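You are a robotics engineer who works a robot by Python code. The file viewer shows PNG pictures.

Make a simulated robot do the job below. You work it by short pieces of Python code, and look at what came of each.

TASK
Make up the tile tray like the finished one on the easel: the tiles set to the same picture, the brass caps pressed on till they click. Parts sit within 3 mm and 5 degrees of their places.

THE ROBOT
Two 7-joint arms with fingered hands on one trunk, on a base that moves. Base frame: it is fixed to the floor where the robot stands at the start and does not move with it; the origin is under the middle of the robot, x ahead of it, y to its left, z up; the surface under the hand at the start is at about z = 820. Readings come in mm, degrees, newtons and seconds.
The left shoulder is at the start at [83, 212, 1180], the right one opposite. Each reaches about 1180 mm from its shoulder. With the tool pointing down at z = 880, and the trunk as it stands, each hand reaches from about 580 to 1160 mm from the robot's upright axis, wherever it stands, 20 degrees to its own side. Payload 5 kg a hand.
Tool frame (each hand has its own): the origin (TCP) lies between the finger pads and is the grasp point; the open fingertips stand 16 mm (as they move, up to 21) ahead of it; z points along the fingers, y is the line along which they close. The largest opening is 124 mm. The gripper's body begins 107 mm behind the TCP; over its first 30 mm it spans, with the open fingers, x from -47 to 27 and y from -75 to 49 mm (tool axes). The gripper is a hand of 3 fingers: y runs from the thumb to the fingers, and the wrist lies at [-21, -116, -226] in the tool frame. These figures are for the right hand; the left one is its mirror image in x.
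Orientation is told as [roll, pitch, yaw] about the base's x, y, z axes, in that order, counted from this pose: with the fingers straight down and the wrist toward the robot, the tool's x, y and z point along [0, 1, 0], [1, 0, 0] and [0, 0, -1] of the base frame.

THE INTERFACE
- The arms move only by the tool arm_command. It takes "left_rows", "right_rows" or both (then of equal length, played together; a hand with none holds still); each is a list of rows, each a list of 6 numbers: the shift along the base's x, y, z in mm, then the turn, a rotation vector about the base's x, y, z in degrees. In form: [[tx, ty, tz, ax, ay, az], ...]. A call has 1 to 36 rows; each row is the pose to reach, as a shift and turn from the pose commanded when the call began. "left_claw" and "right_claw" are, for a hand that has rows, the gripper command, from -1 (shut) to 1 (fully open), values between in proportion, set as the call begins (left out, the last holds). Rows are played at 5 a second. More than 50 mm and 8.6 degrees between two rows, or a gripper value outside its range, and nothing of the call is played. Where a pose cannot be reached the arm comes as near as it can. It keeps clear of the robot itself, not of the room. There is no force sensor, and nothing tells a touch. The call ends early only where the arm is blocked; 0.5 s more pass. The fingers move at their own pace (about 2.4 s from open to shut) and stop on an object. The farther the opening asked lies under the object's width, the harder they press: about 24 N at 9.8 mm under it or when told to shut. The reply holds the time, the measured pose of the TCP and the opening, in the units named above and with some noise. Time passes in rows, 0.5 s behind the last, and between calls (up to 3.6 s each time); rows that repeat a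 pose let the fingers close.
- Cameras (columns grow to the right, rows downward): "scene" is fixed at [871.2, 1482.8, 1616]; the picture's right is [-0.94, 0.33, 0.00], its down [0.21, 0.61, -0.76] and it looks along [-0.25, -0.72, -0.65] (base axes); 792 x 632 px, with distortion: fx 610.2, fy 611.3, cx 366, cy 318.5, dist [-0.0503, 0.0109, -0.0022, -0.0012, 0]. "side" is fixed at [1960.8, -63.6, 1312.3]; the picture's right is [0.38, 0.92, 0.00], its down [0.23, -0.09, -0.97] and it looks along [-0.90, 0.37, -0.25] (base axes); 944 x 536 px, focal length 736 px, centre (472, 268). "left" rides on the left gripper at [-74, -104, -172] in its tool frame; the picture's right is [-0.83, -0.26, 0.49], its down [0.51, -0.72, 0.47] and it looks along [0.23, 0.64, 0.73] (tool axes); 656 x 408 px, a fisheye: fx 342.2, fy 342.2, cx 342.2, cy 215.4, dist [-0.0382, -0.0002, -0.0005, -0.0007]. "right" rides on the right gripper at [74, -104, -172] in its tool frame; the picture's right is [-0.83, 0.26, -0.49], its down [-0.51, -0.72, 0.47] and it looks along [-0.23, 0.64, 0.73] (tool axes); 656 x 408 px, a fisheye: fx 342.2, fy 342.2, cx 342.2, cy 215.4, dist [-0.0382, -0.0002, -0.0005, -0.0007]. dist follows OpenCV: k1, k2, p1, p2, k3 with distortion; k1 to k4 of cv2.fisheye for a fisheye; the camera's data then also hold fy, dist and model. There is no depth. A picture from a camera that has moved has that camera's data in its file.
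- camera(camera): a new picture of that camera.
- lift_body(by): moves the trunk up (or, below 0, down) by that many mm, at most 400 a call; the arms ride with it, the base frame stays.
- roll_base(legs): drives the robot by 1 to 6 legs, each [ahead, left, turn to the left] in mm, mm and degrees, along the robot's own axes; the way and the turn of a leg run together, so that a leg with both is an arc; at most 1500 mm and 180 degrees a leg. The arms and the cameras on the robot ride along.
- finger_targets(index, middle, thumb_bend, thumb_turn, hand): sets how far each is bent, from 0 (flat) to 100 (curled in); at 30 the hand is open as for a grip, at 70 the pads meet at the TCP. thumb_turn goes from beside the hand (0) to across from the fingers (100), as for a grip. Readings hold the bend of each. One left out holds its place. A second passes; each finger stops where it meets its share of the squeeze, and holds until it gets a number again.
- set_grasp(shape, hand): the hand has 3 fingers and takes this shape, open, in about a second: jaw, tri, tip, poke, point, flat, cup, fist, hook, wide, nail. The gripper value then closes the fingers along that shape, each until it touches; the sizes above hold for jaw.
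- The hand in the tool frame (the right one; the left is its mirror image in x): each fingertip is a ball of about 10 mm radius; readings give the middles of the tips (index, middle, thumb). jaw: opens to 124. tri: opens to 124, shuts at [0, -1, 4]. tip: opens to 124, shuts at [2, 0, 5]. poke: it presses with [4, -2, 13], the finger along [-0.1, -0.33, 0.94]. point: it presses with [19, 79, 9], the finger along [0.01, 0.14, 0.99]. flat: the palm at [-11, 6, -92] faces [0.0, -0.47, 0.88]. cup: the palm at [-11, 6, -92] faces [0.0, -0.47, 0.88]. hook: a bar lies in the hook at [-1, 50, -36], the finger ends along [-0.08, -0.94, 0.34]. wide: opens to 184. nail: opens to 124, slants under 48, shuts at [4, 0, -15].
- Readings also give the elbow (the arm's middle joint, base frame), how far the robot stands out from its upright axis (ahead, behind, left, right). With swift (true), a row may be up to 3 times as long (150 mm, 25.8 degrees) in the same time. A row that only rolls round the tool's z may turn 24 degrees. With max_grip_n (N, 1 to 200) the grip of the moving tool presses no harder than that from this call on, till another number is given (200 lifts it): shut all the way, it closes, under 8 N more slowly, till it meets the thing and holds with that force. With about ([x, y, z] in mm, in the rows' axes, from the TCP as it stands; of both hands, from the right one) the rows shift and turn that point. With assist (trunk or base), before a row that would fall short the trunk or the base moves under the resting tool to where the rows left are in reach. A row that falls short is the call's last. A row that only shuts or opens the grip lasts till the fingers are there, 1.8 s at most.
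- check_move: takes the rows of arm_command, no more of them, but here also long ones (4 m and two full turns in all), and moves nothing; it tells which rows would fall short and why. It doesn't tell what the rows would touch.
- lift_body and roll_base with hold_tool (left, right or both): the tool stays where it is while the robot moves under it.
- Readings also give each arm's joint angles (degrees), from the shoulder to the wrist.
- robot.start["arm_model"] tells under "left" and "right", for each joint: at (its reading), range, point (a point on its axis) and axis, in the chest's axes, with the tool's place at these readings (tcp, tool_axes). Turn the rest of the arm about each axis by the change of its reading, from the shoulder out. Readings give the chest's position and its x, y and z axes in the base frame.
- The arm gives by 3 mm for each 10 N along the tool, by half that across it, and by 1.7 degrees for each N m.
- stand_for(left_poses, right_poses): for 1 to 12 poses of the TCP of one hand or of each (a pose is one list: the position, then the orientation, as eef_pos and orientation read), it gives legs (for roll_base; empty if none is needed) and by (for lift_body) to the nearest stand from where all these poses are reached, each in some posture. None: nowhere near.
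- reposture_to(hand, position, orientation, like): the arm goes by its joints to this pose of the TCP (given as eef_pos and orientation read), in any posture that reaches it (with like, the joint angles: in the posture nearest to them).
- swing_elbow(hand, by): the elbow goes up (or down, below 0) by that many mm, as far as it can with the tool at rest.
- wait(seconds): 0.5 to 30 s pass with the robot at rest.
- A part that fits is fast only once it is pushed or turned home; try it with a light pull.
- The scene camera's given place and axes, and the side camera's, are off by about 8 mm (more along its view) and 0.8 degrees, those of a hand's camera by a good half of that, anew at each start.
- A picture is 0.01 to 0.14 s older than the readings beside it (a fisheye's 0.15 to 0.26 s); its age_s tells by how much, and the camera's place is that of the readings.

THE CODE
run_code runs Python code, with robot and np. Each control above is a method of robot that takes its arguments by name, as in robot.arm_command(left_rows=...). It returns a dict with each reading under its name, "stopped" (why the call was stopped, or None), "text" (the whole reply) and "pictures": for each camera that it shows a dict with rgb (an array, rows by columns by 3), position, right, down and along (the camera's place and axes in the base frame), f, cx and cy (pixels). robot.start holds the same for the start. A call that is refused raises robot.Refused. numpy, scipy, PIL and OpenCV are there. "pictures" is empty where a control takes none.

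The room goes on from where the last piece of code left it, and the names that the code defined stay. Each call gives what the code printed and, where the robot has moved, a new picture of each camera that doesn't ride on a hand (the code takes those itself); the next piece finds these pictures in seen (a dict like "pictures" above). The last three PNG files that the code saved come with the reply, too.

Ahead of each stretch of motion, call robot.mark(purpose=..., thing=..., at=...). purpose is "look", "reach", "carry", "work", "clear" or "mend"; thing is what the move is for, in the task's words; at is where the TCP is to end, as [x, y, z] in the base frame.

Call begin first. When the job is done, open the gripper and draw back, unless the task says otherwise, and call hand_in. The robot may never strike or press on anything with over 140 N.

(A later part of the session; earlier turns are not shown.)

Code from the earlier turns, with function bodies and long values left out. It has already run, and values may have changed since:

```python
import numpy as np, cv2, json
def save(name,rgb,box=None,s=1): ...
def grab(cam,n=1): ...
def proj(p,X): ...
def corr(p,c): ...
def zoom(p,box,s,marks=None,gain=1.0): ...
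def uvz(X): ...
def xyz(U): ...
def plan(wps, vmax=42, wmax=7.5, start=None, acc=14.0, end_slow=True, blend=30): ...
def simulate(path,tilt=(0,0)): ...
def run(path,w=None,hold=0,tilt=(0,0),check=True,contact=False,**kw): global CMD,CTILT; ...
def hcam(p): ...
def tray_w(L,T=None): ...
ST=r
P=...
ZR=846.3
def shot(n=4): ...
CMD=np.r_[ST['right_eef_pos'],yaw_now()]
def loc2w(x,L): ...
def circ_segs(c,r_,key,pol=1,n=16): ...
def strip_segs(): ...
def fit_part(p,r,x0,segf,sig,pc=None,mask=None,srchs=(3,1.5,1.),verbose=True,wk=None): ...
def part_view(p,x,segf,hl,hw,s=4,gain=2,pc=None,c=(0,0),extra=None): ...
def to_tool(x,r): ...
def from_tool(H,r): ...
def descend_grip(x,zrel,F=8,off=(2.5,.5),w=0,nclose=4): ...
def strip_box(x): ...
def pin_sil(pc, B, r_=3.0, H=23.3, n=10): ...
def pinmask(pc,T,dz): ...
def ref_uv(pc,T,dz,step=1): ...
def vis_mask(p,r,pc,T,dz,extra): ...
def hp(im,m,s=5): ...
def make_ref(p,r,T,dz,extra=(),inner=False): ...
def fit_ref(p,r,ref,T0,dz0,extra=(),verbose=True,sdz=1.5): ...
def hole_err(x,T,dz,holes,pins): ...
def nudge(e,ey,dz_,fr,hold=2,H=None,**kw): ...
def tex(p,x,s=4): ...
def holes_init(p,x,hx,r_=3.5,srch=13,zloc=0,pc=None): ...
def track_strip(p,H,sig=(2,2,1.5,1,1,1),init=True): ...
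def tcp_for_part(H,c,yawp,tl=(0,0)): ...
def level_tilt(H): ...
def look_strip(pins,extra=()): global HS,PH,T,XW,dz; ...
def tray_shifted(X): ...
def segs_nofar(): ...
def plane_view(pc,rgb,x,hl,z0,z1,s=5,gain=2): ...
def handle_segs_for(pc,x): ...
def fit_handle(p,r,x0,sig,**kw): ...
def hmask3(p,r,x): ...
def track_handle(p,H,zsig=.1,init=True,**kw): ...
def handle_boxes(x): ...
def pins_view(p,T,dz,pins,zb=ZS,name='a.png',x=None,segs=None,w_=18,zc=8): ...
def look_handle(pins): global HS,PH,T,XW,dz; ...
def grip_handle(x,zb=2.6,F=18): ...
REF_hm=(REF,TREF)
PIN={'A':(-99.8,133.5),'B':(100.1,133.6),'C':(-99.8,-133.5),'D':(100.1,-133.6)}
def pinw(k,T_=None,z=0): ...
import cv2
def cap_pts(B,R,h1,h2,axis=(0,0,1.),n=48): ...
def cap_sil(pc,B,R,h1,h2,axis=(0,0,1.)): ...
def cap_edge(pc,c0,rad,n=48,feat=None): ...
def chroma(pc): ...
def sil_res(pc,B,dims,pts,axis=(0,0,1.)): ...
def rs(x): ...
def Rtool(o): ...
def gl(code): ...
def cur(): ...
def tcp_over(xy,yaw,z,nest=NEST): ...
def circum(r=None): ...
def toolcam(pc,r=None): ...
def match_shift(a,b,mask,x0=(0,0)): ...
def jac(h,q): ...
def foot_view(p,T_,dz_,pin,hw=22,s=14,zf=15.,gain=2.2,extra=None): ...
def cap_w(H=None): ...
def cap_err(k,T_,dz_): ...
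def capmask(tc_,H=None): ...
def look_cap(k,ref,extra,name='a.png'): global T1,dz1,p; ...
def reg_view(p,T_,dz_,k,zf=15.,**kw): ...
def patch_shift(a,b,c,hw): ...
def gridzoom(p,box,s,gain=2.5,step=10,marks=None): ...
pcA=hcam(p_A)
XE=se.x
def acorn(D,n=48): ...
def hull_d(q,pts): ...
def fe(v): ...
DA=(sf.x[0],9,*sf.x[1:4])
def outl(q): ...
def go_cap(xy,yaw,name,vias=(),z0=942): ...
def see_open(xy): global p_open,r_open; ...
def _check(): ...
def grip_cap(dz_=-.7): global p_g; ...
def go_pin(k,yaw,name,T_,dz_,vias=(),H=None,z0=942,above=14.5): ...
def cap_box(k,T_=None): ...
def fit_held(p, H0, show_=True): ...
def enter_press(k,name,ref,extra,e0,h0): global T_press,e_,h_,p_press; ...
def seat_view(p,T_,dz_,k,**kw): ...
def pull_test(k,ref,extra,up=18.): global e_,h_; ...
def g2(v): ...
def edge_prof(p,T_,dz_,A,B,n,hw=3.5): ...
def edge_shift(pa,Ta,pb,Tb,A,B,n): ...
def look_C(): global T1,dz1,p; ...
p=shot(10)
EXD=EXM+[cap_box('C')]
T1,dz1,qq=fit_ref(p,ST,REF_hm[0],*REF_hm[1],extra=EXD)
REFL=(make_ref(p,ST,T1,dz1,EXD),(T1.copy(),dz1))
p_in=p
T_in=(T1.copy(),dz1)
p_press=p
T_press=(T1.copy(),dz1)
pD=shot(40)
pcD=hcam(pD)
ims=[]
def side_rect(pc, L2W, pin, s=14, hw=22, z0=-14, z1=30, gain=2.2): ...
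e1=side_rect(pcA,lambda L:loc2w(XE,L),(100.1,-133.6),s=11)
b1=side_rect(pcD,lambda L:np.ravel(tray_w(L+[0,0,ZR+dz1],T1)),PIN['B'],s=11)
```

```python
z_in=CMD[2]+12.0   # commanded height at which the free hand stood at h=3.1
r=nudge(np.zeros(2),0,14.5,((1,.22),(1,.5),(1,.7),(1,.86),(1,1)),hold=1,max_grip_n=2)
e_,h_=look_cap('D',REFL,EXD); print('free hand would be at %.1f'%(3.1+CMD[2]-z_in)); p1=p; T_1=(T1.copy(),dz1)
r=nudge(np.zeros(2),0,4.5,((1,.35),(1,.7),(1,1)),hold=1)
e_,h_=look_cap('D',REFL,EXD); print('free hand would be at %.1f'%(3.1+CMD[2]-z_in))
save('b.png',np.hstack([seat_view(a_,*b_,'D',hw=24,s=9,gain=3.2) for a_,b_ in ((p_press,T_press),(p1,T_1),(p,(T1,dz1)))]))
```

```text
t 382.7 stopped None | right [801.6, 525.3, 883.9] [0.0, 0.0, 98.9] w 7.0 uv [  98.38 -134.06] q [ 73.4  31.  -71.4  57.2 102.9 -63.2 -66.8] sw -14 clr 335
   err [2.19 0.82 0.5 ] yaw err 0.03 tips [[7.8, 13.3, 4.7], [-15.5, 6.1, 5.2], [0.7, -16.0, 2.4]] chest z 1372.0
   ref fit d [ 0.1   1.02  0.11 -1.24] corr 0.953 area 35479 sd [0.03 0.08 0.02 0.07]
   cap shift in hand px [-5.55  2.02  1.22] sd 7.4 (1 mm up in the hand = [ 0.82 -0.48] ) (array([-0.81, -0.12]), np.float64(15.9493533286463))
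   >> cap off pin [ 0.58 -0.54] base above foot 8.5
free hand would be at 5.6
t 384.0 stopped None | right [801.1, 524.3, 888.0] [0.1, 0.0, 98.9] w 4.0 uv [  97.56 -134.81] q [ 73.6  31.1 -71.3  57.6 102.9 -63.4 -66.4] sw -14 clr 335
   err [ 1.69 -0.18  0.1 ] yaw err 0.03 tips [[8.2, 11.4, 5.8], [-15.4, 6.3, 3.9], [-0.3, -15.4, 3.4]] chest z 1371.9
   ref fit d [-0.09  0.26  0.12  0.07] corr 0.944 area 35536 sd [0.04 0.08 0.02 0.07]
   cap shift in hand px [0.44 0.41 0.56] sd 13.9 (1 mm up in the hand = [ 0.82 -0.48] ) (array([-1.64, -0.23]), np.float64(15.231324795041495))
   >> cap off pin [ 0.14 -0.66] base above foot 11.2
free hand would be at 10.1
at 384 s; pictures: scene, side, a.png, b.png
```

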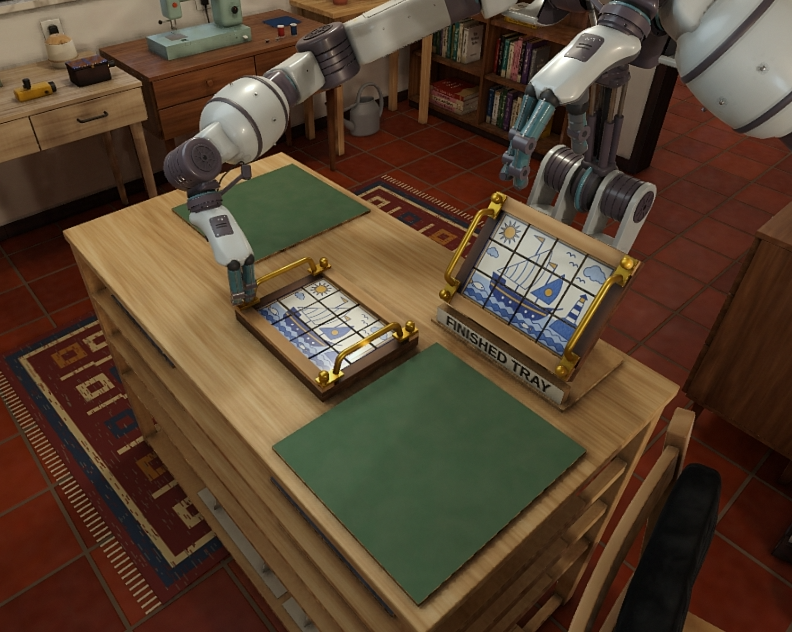

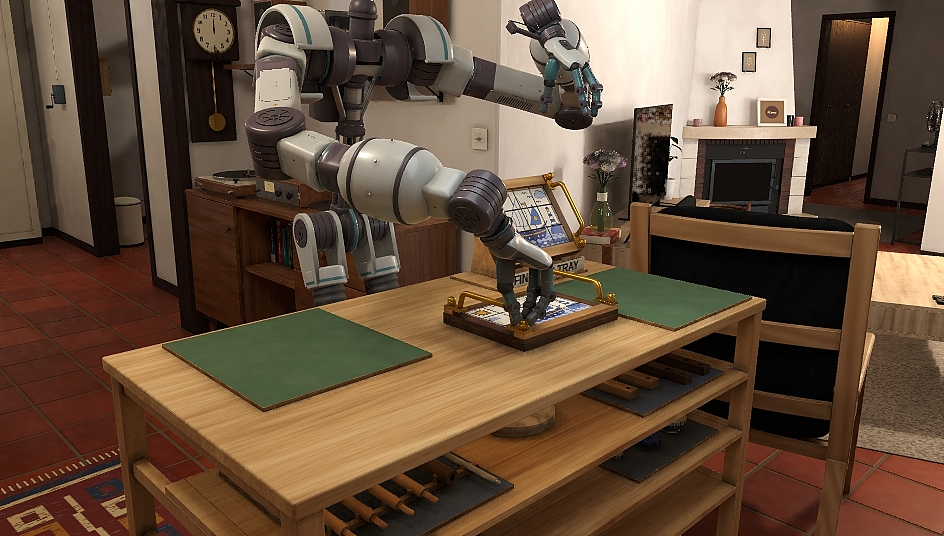

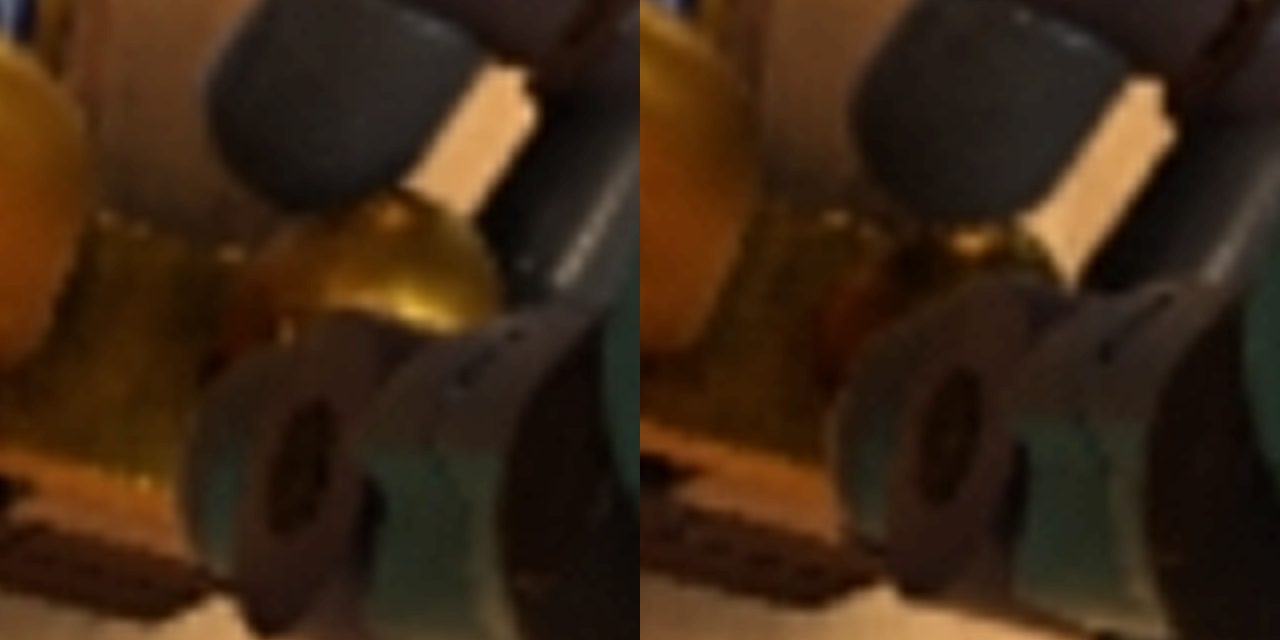

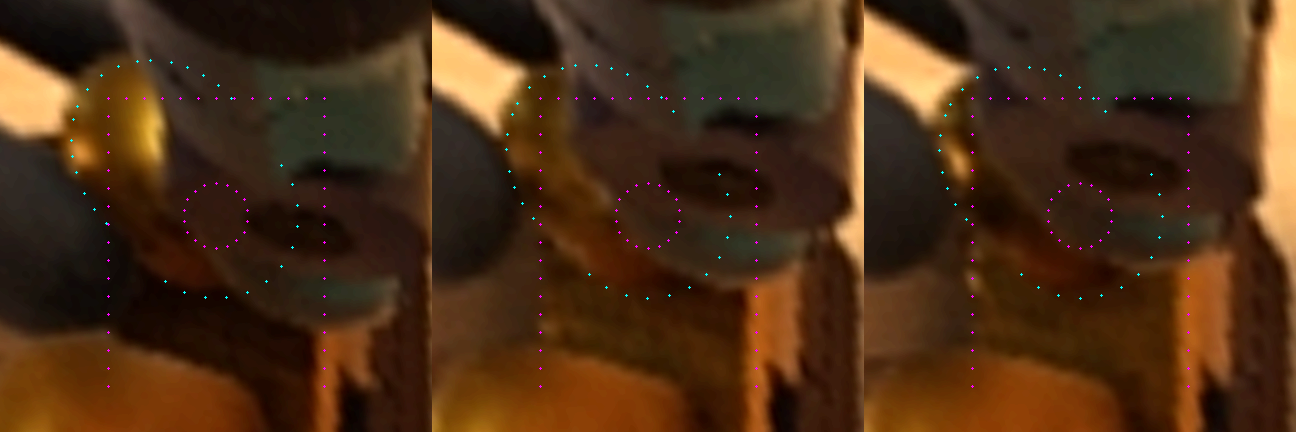

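```python
endp=np.ravel(xyz(np.array([70,-330,1020.])))
robot.mark(purpose='clear',thing='brass cap 4',at=[float(a_) for a_ in endp])
path=plan([((CMD[0],CMD[1],950),78),(tuple(endp),78)],start=CMD,blend=25,vmax=36,acc=7)
S=np.array(simulate(path)); print(np.round(np.c_[uvz(path[:,:3]),path[:,3],S[:,:2]],0).tolist())
assert S[:,0].min()>50 and S[:,1].min()>12
r=run(path,w=124,hold=1,contact=True,max_grip_n=200)
p=shot(16); p_end=p
save('h.png',zoom(p,(0,0,656,408),2,gain=1.5))
pl=grab('left',12); save('l.png',zoom(pl,(0,0,656,408),2,gain=1.4))
```

```text
sim rows 14 min-norm: clr 335 mar 38 sw -14..-14 end -14 err 0.0001 | fixed swivel: clr 335 mar 37
[[96.0, -134.0, 892.0, 78.0, 335.0, 52.0], [96.0, -134.0, 902.0, 78.0, 336.0, 51.0], [96.0, -134.0, 918.0, 78.0, 338.0, 51.0], [96.0, -137.0, 940.0, 78.0, 341.0, 49.0], [93.0, -158.0, 959.0, 78.0, 353.0, 48.0], [89.0, -188.0, 969.0, 78.0, 372.0, 46.0], [85.0, -218.0, 980.0, 78.0, 392.0, 45.0], [81.0, -248.0, 991.0, 78.0, 413.0, 43.0], [77.0, -274.0, 1000.0, 78.0, 433.0, 41.0], [75.0, -294.0, 1007.0, 78.0, 449.0, 40.0], [73.0, -310.0, 1013.0, 78.0, 462.0, 39.0], [71.0, -322.0, 1017.0, 78.0, 471.0, 38.0], [70.0, -328.0, 1019.0, 78.0, 472.0, 38.0], [70.0, -330.0, 1020.0, 78.0, 472.0, 38.0]]
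t 387.1 stopped None | right [845.8, 332.9, 1021.1] [0.1, 0.0, 98.9] w 116.7 uv [  71.15 -329.58] q [ 79.6  45.8 -67.5  59.9 109.4 -77.1 -73. ] sw -13 clr 472
   err [0.92 0.8  1.1 ] yaw err 0.03 tips [[7.9, 66.9, 5.5], [-15.0, 71.4, 4.8], [-0.5, -71.1, 2.4]] chest z 1372.1
at 390 s; pictures: scene, side, h.png, l.png
```

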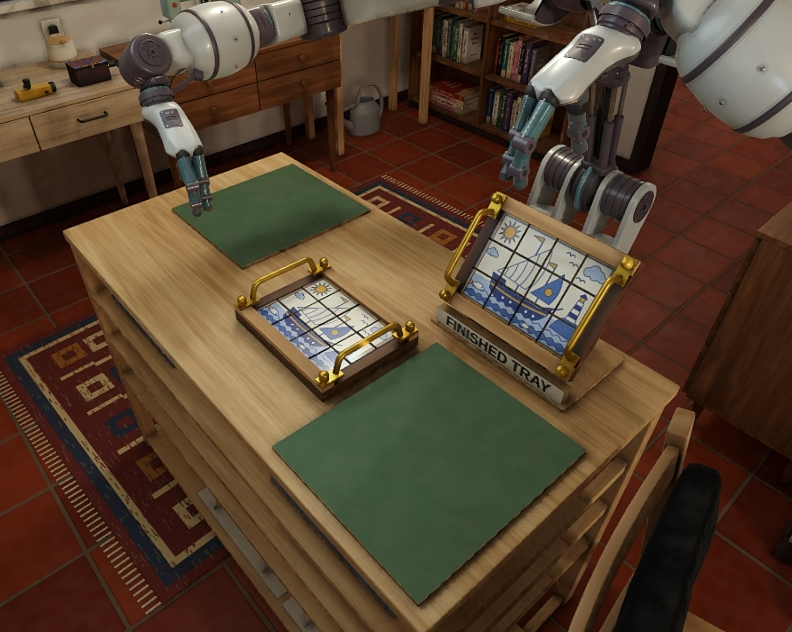

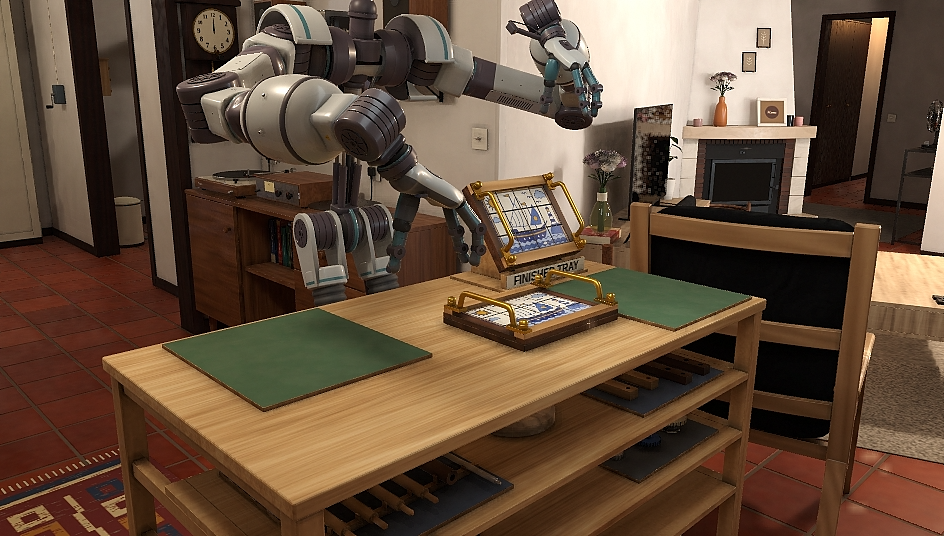

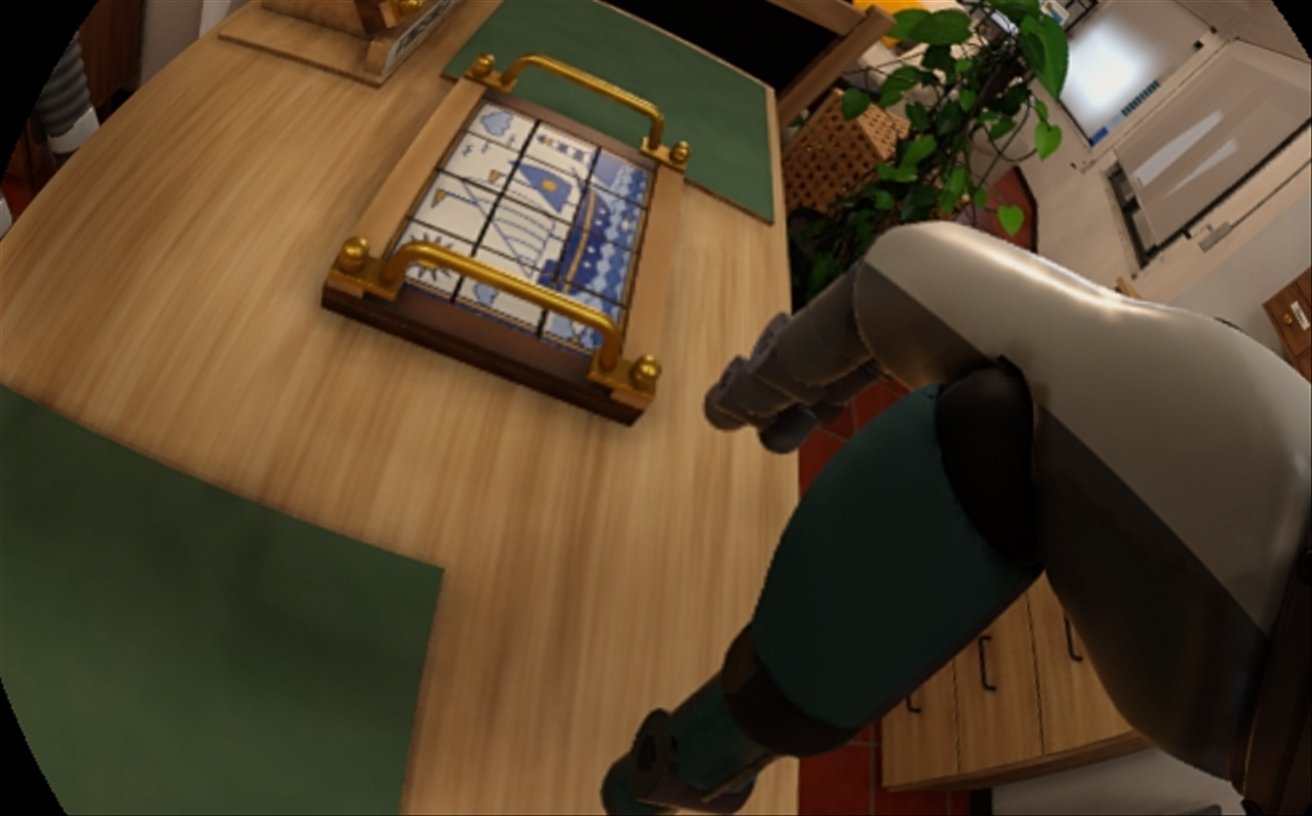

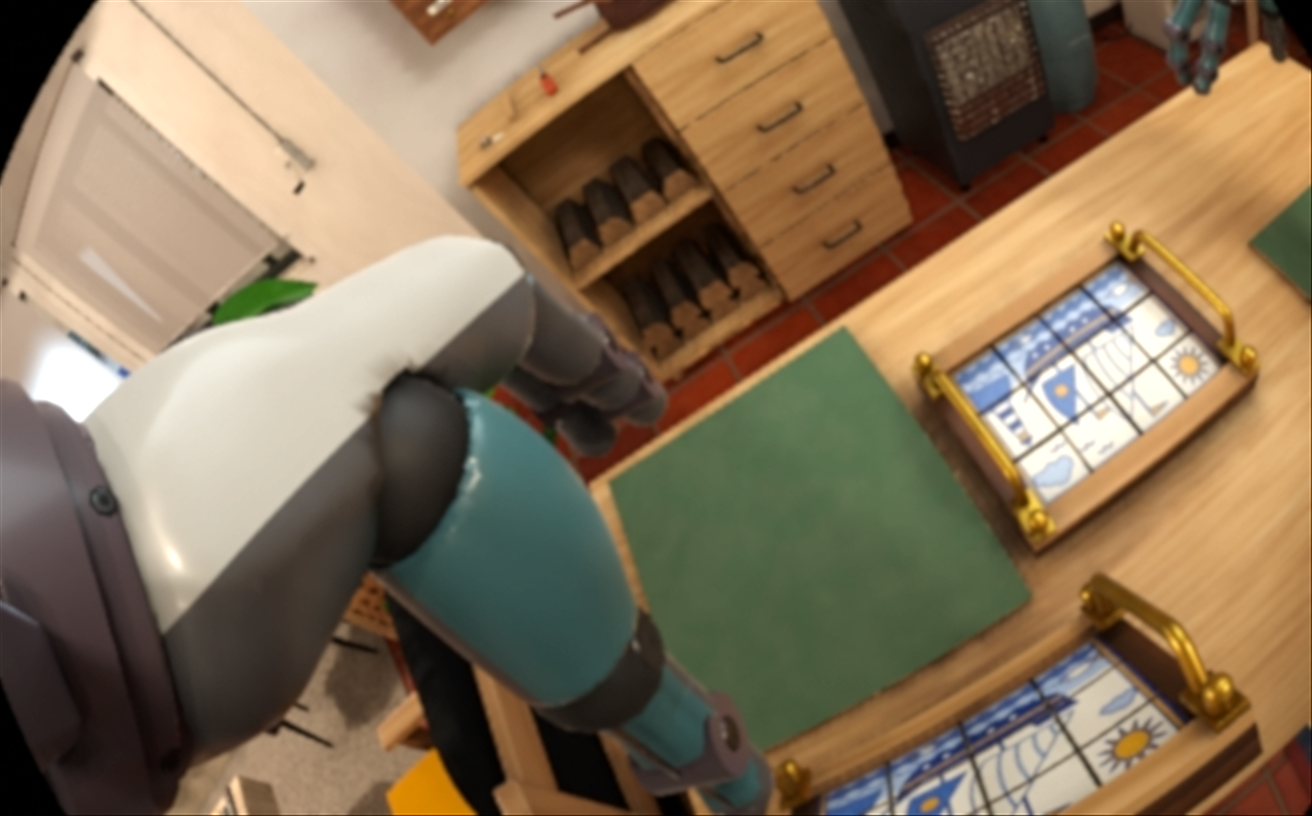

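```python
pcs=corr(grab('scene',16),P['c_scene']); pe=shot(24); pce=hcam(pe)
Te,dze,qq=fit_ref(pe,ST,REF_hm[0],*REF_hm[1],extra=EXD+[cap_box('D')]); print(Te,dze)
def top_view(pc,L2W,z,s=2.0,gain=1.6):
    v_=(np.arange(int(320*s))+.5)/s-160; u_=(np.arange(int(260*s))+.5)/s-130; V_,U_=np.meshgrid(v_,u_)
    uv=proj(pc,L2W(np.stack([U_,V_,np.full(U_.shape,z)],-1))).astype(np.float32)
    return np.clip(cv2.remap(pc['rgb'].astype(np.float32),uv[...,0],uv[...,1],cv2.INTER_CUBIC)*gain,0,255).astype(np.uint8)
save('a.png',np.hstack([top_view(pcs,lambda L:loc2w(XE,L),0.),top_view(pcs,lambda L:tray_w(L+[0,0,ZR]),0.)]))
save('b.png',np.hstack([side_rect(pce,lambda L:np.ravel(tray_w(L+[0,0,ZR+dze],Te)),PIN[k_],s=7,gain=2)[1] for k_ in 'ABCD']))
print(ST['left_gripper_width'],ST['right_gripper_width'])
```

```text
ref fit d [-0.41 -0.18  0.02  1.03] corr 0.848 area 19937 sd [0.13 0.28 0.04 0.25]
[661.7  613.14  20.97] 2.7294348559935253
   view: azimuth -82, from upright 60, dist 639
   view: azimuth -103, from upright 60, dist 647
   view: azimuth -75, from upright 42, dist 434
   view: azimuth -114, from upright 43, dist 445
123.5 116.7
at 395 s; pictures: a.png, b.png
```

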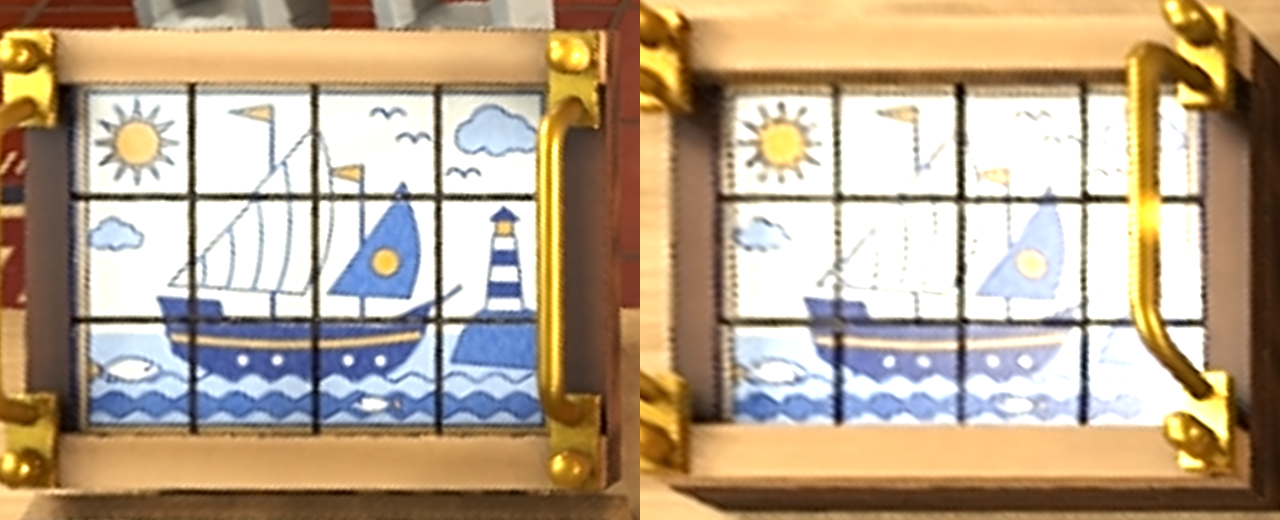

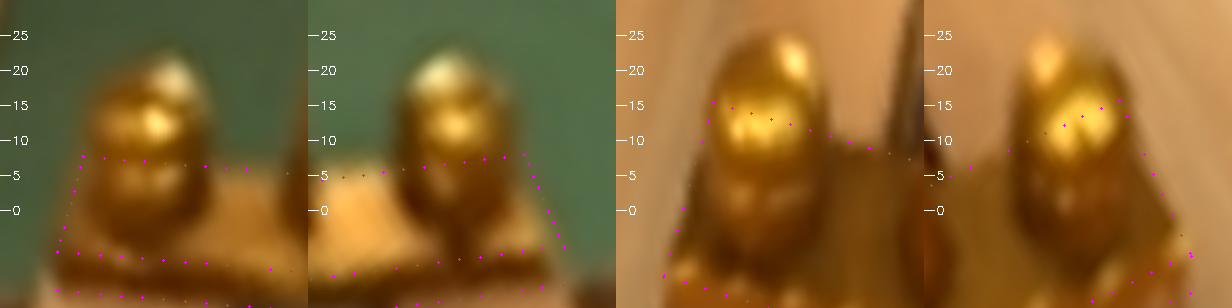

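Request:
hand_in()

```text
Handed in.
```

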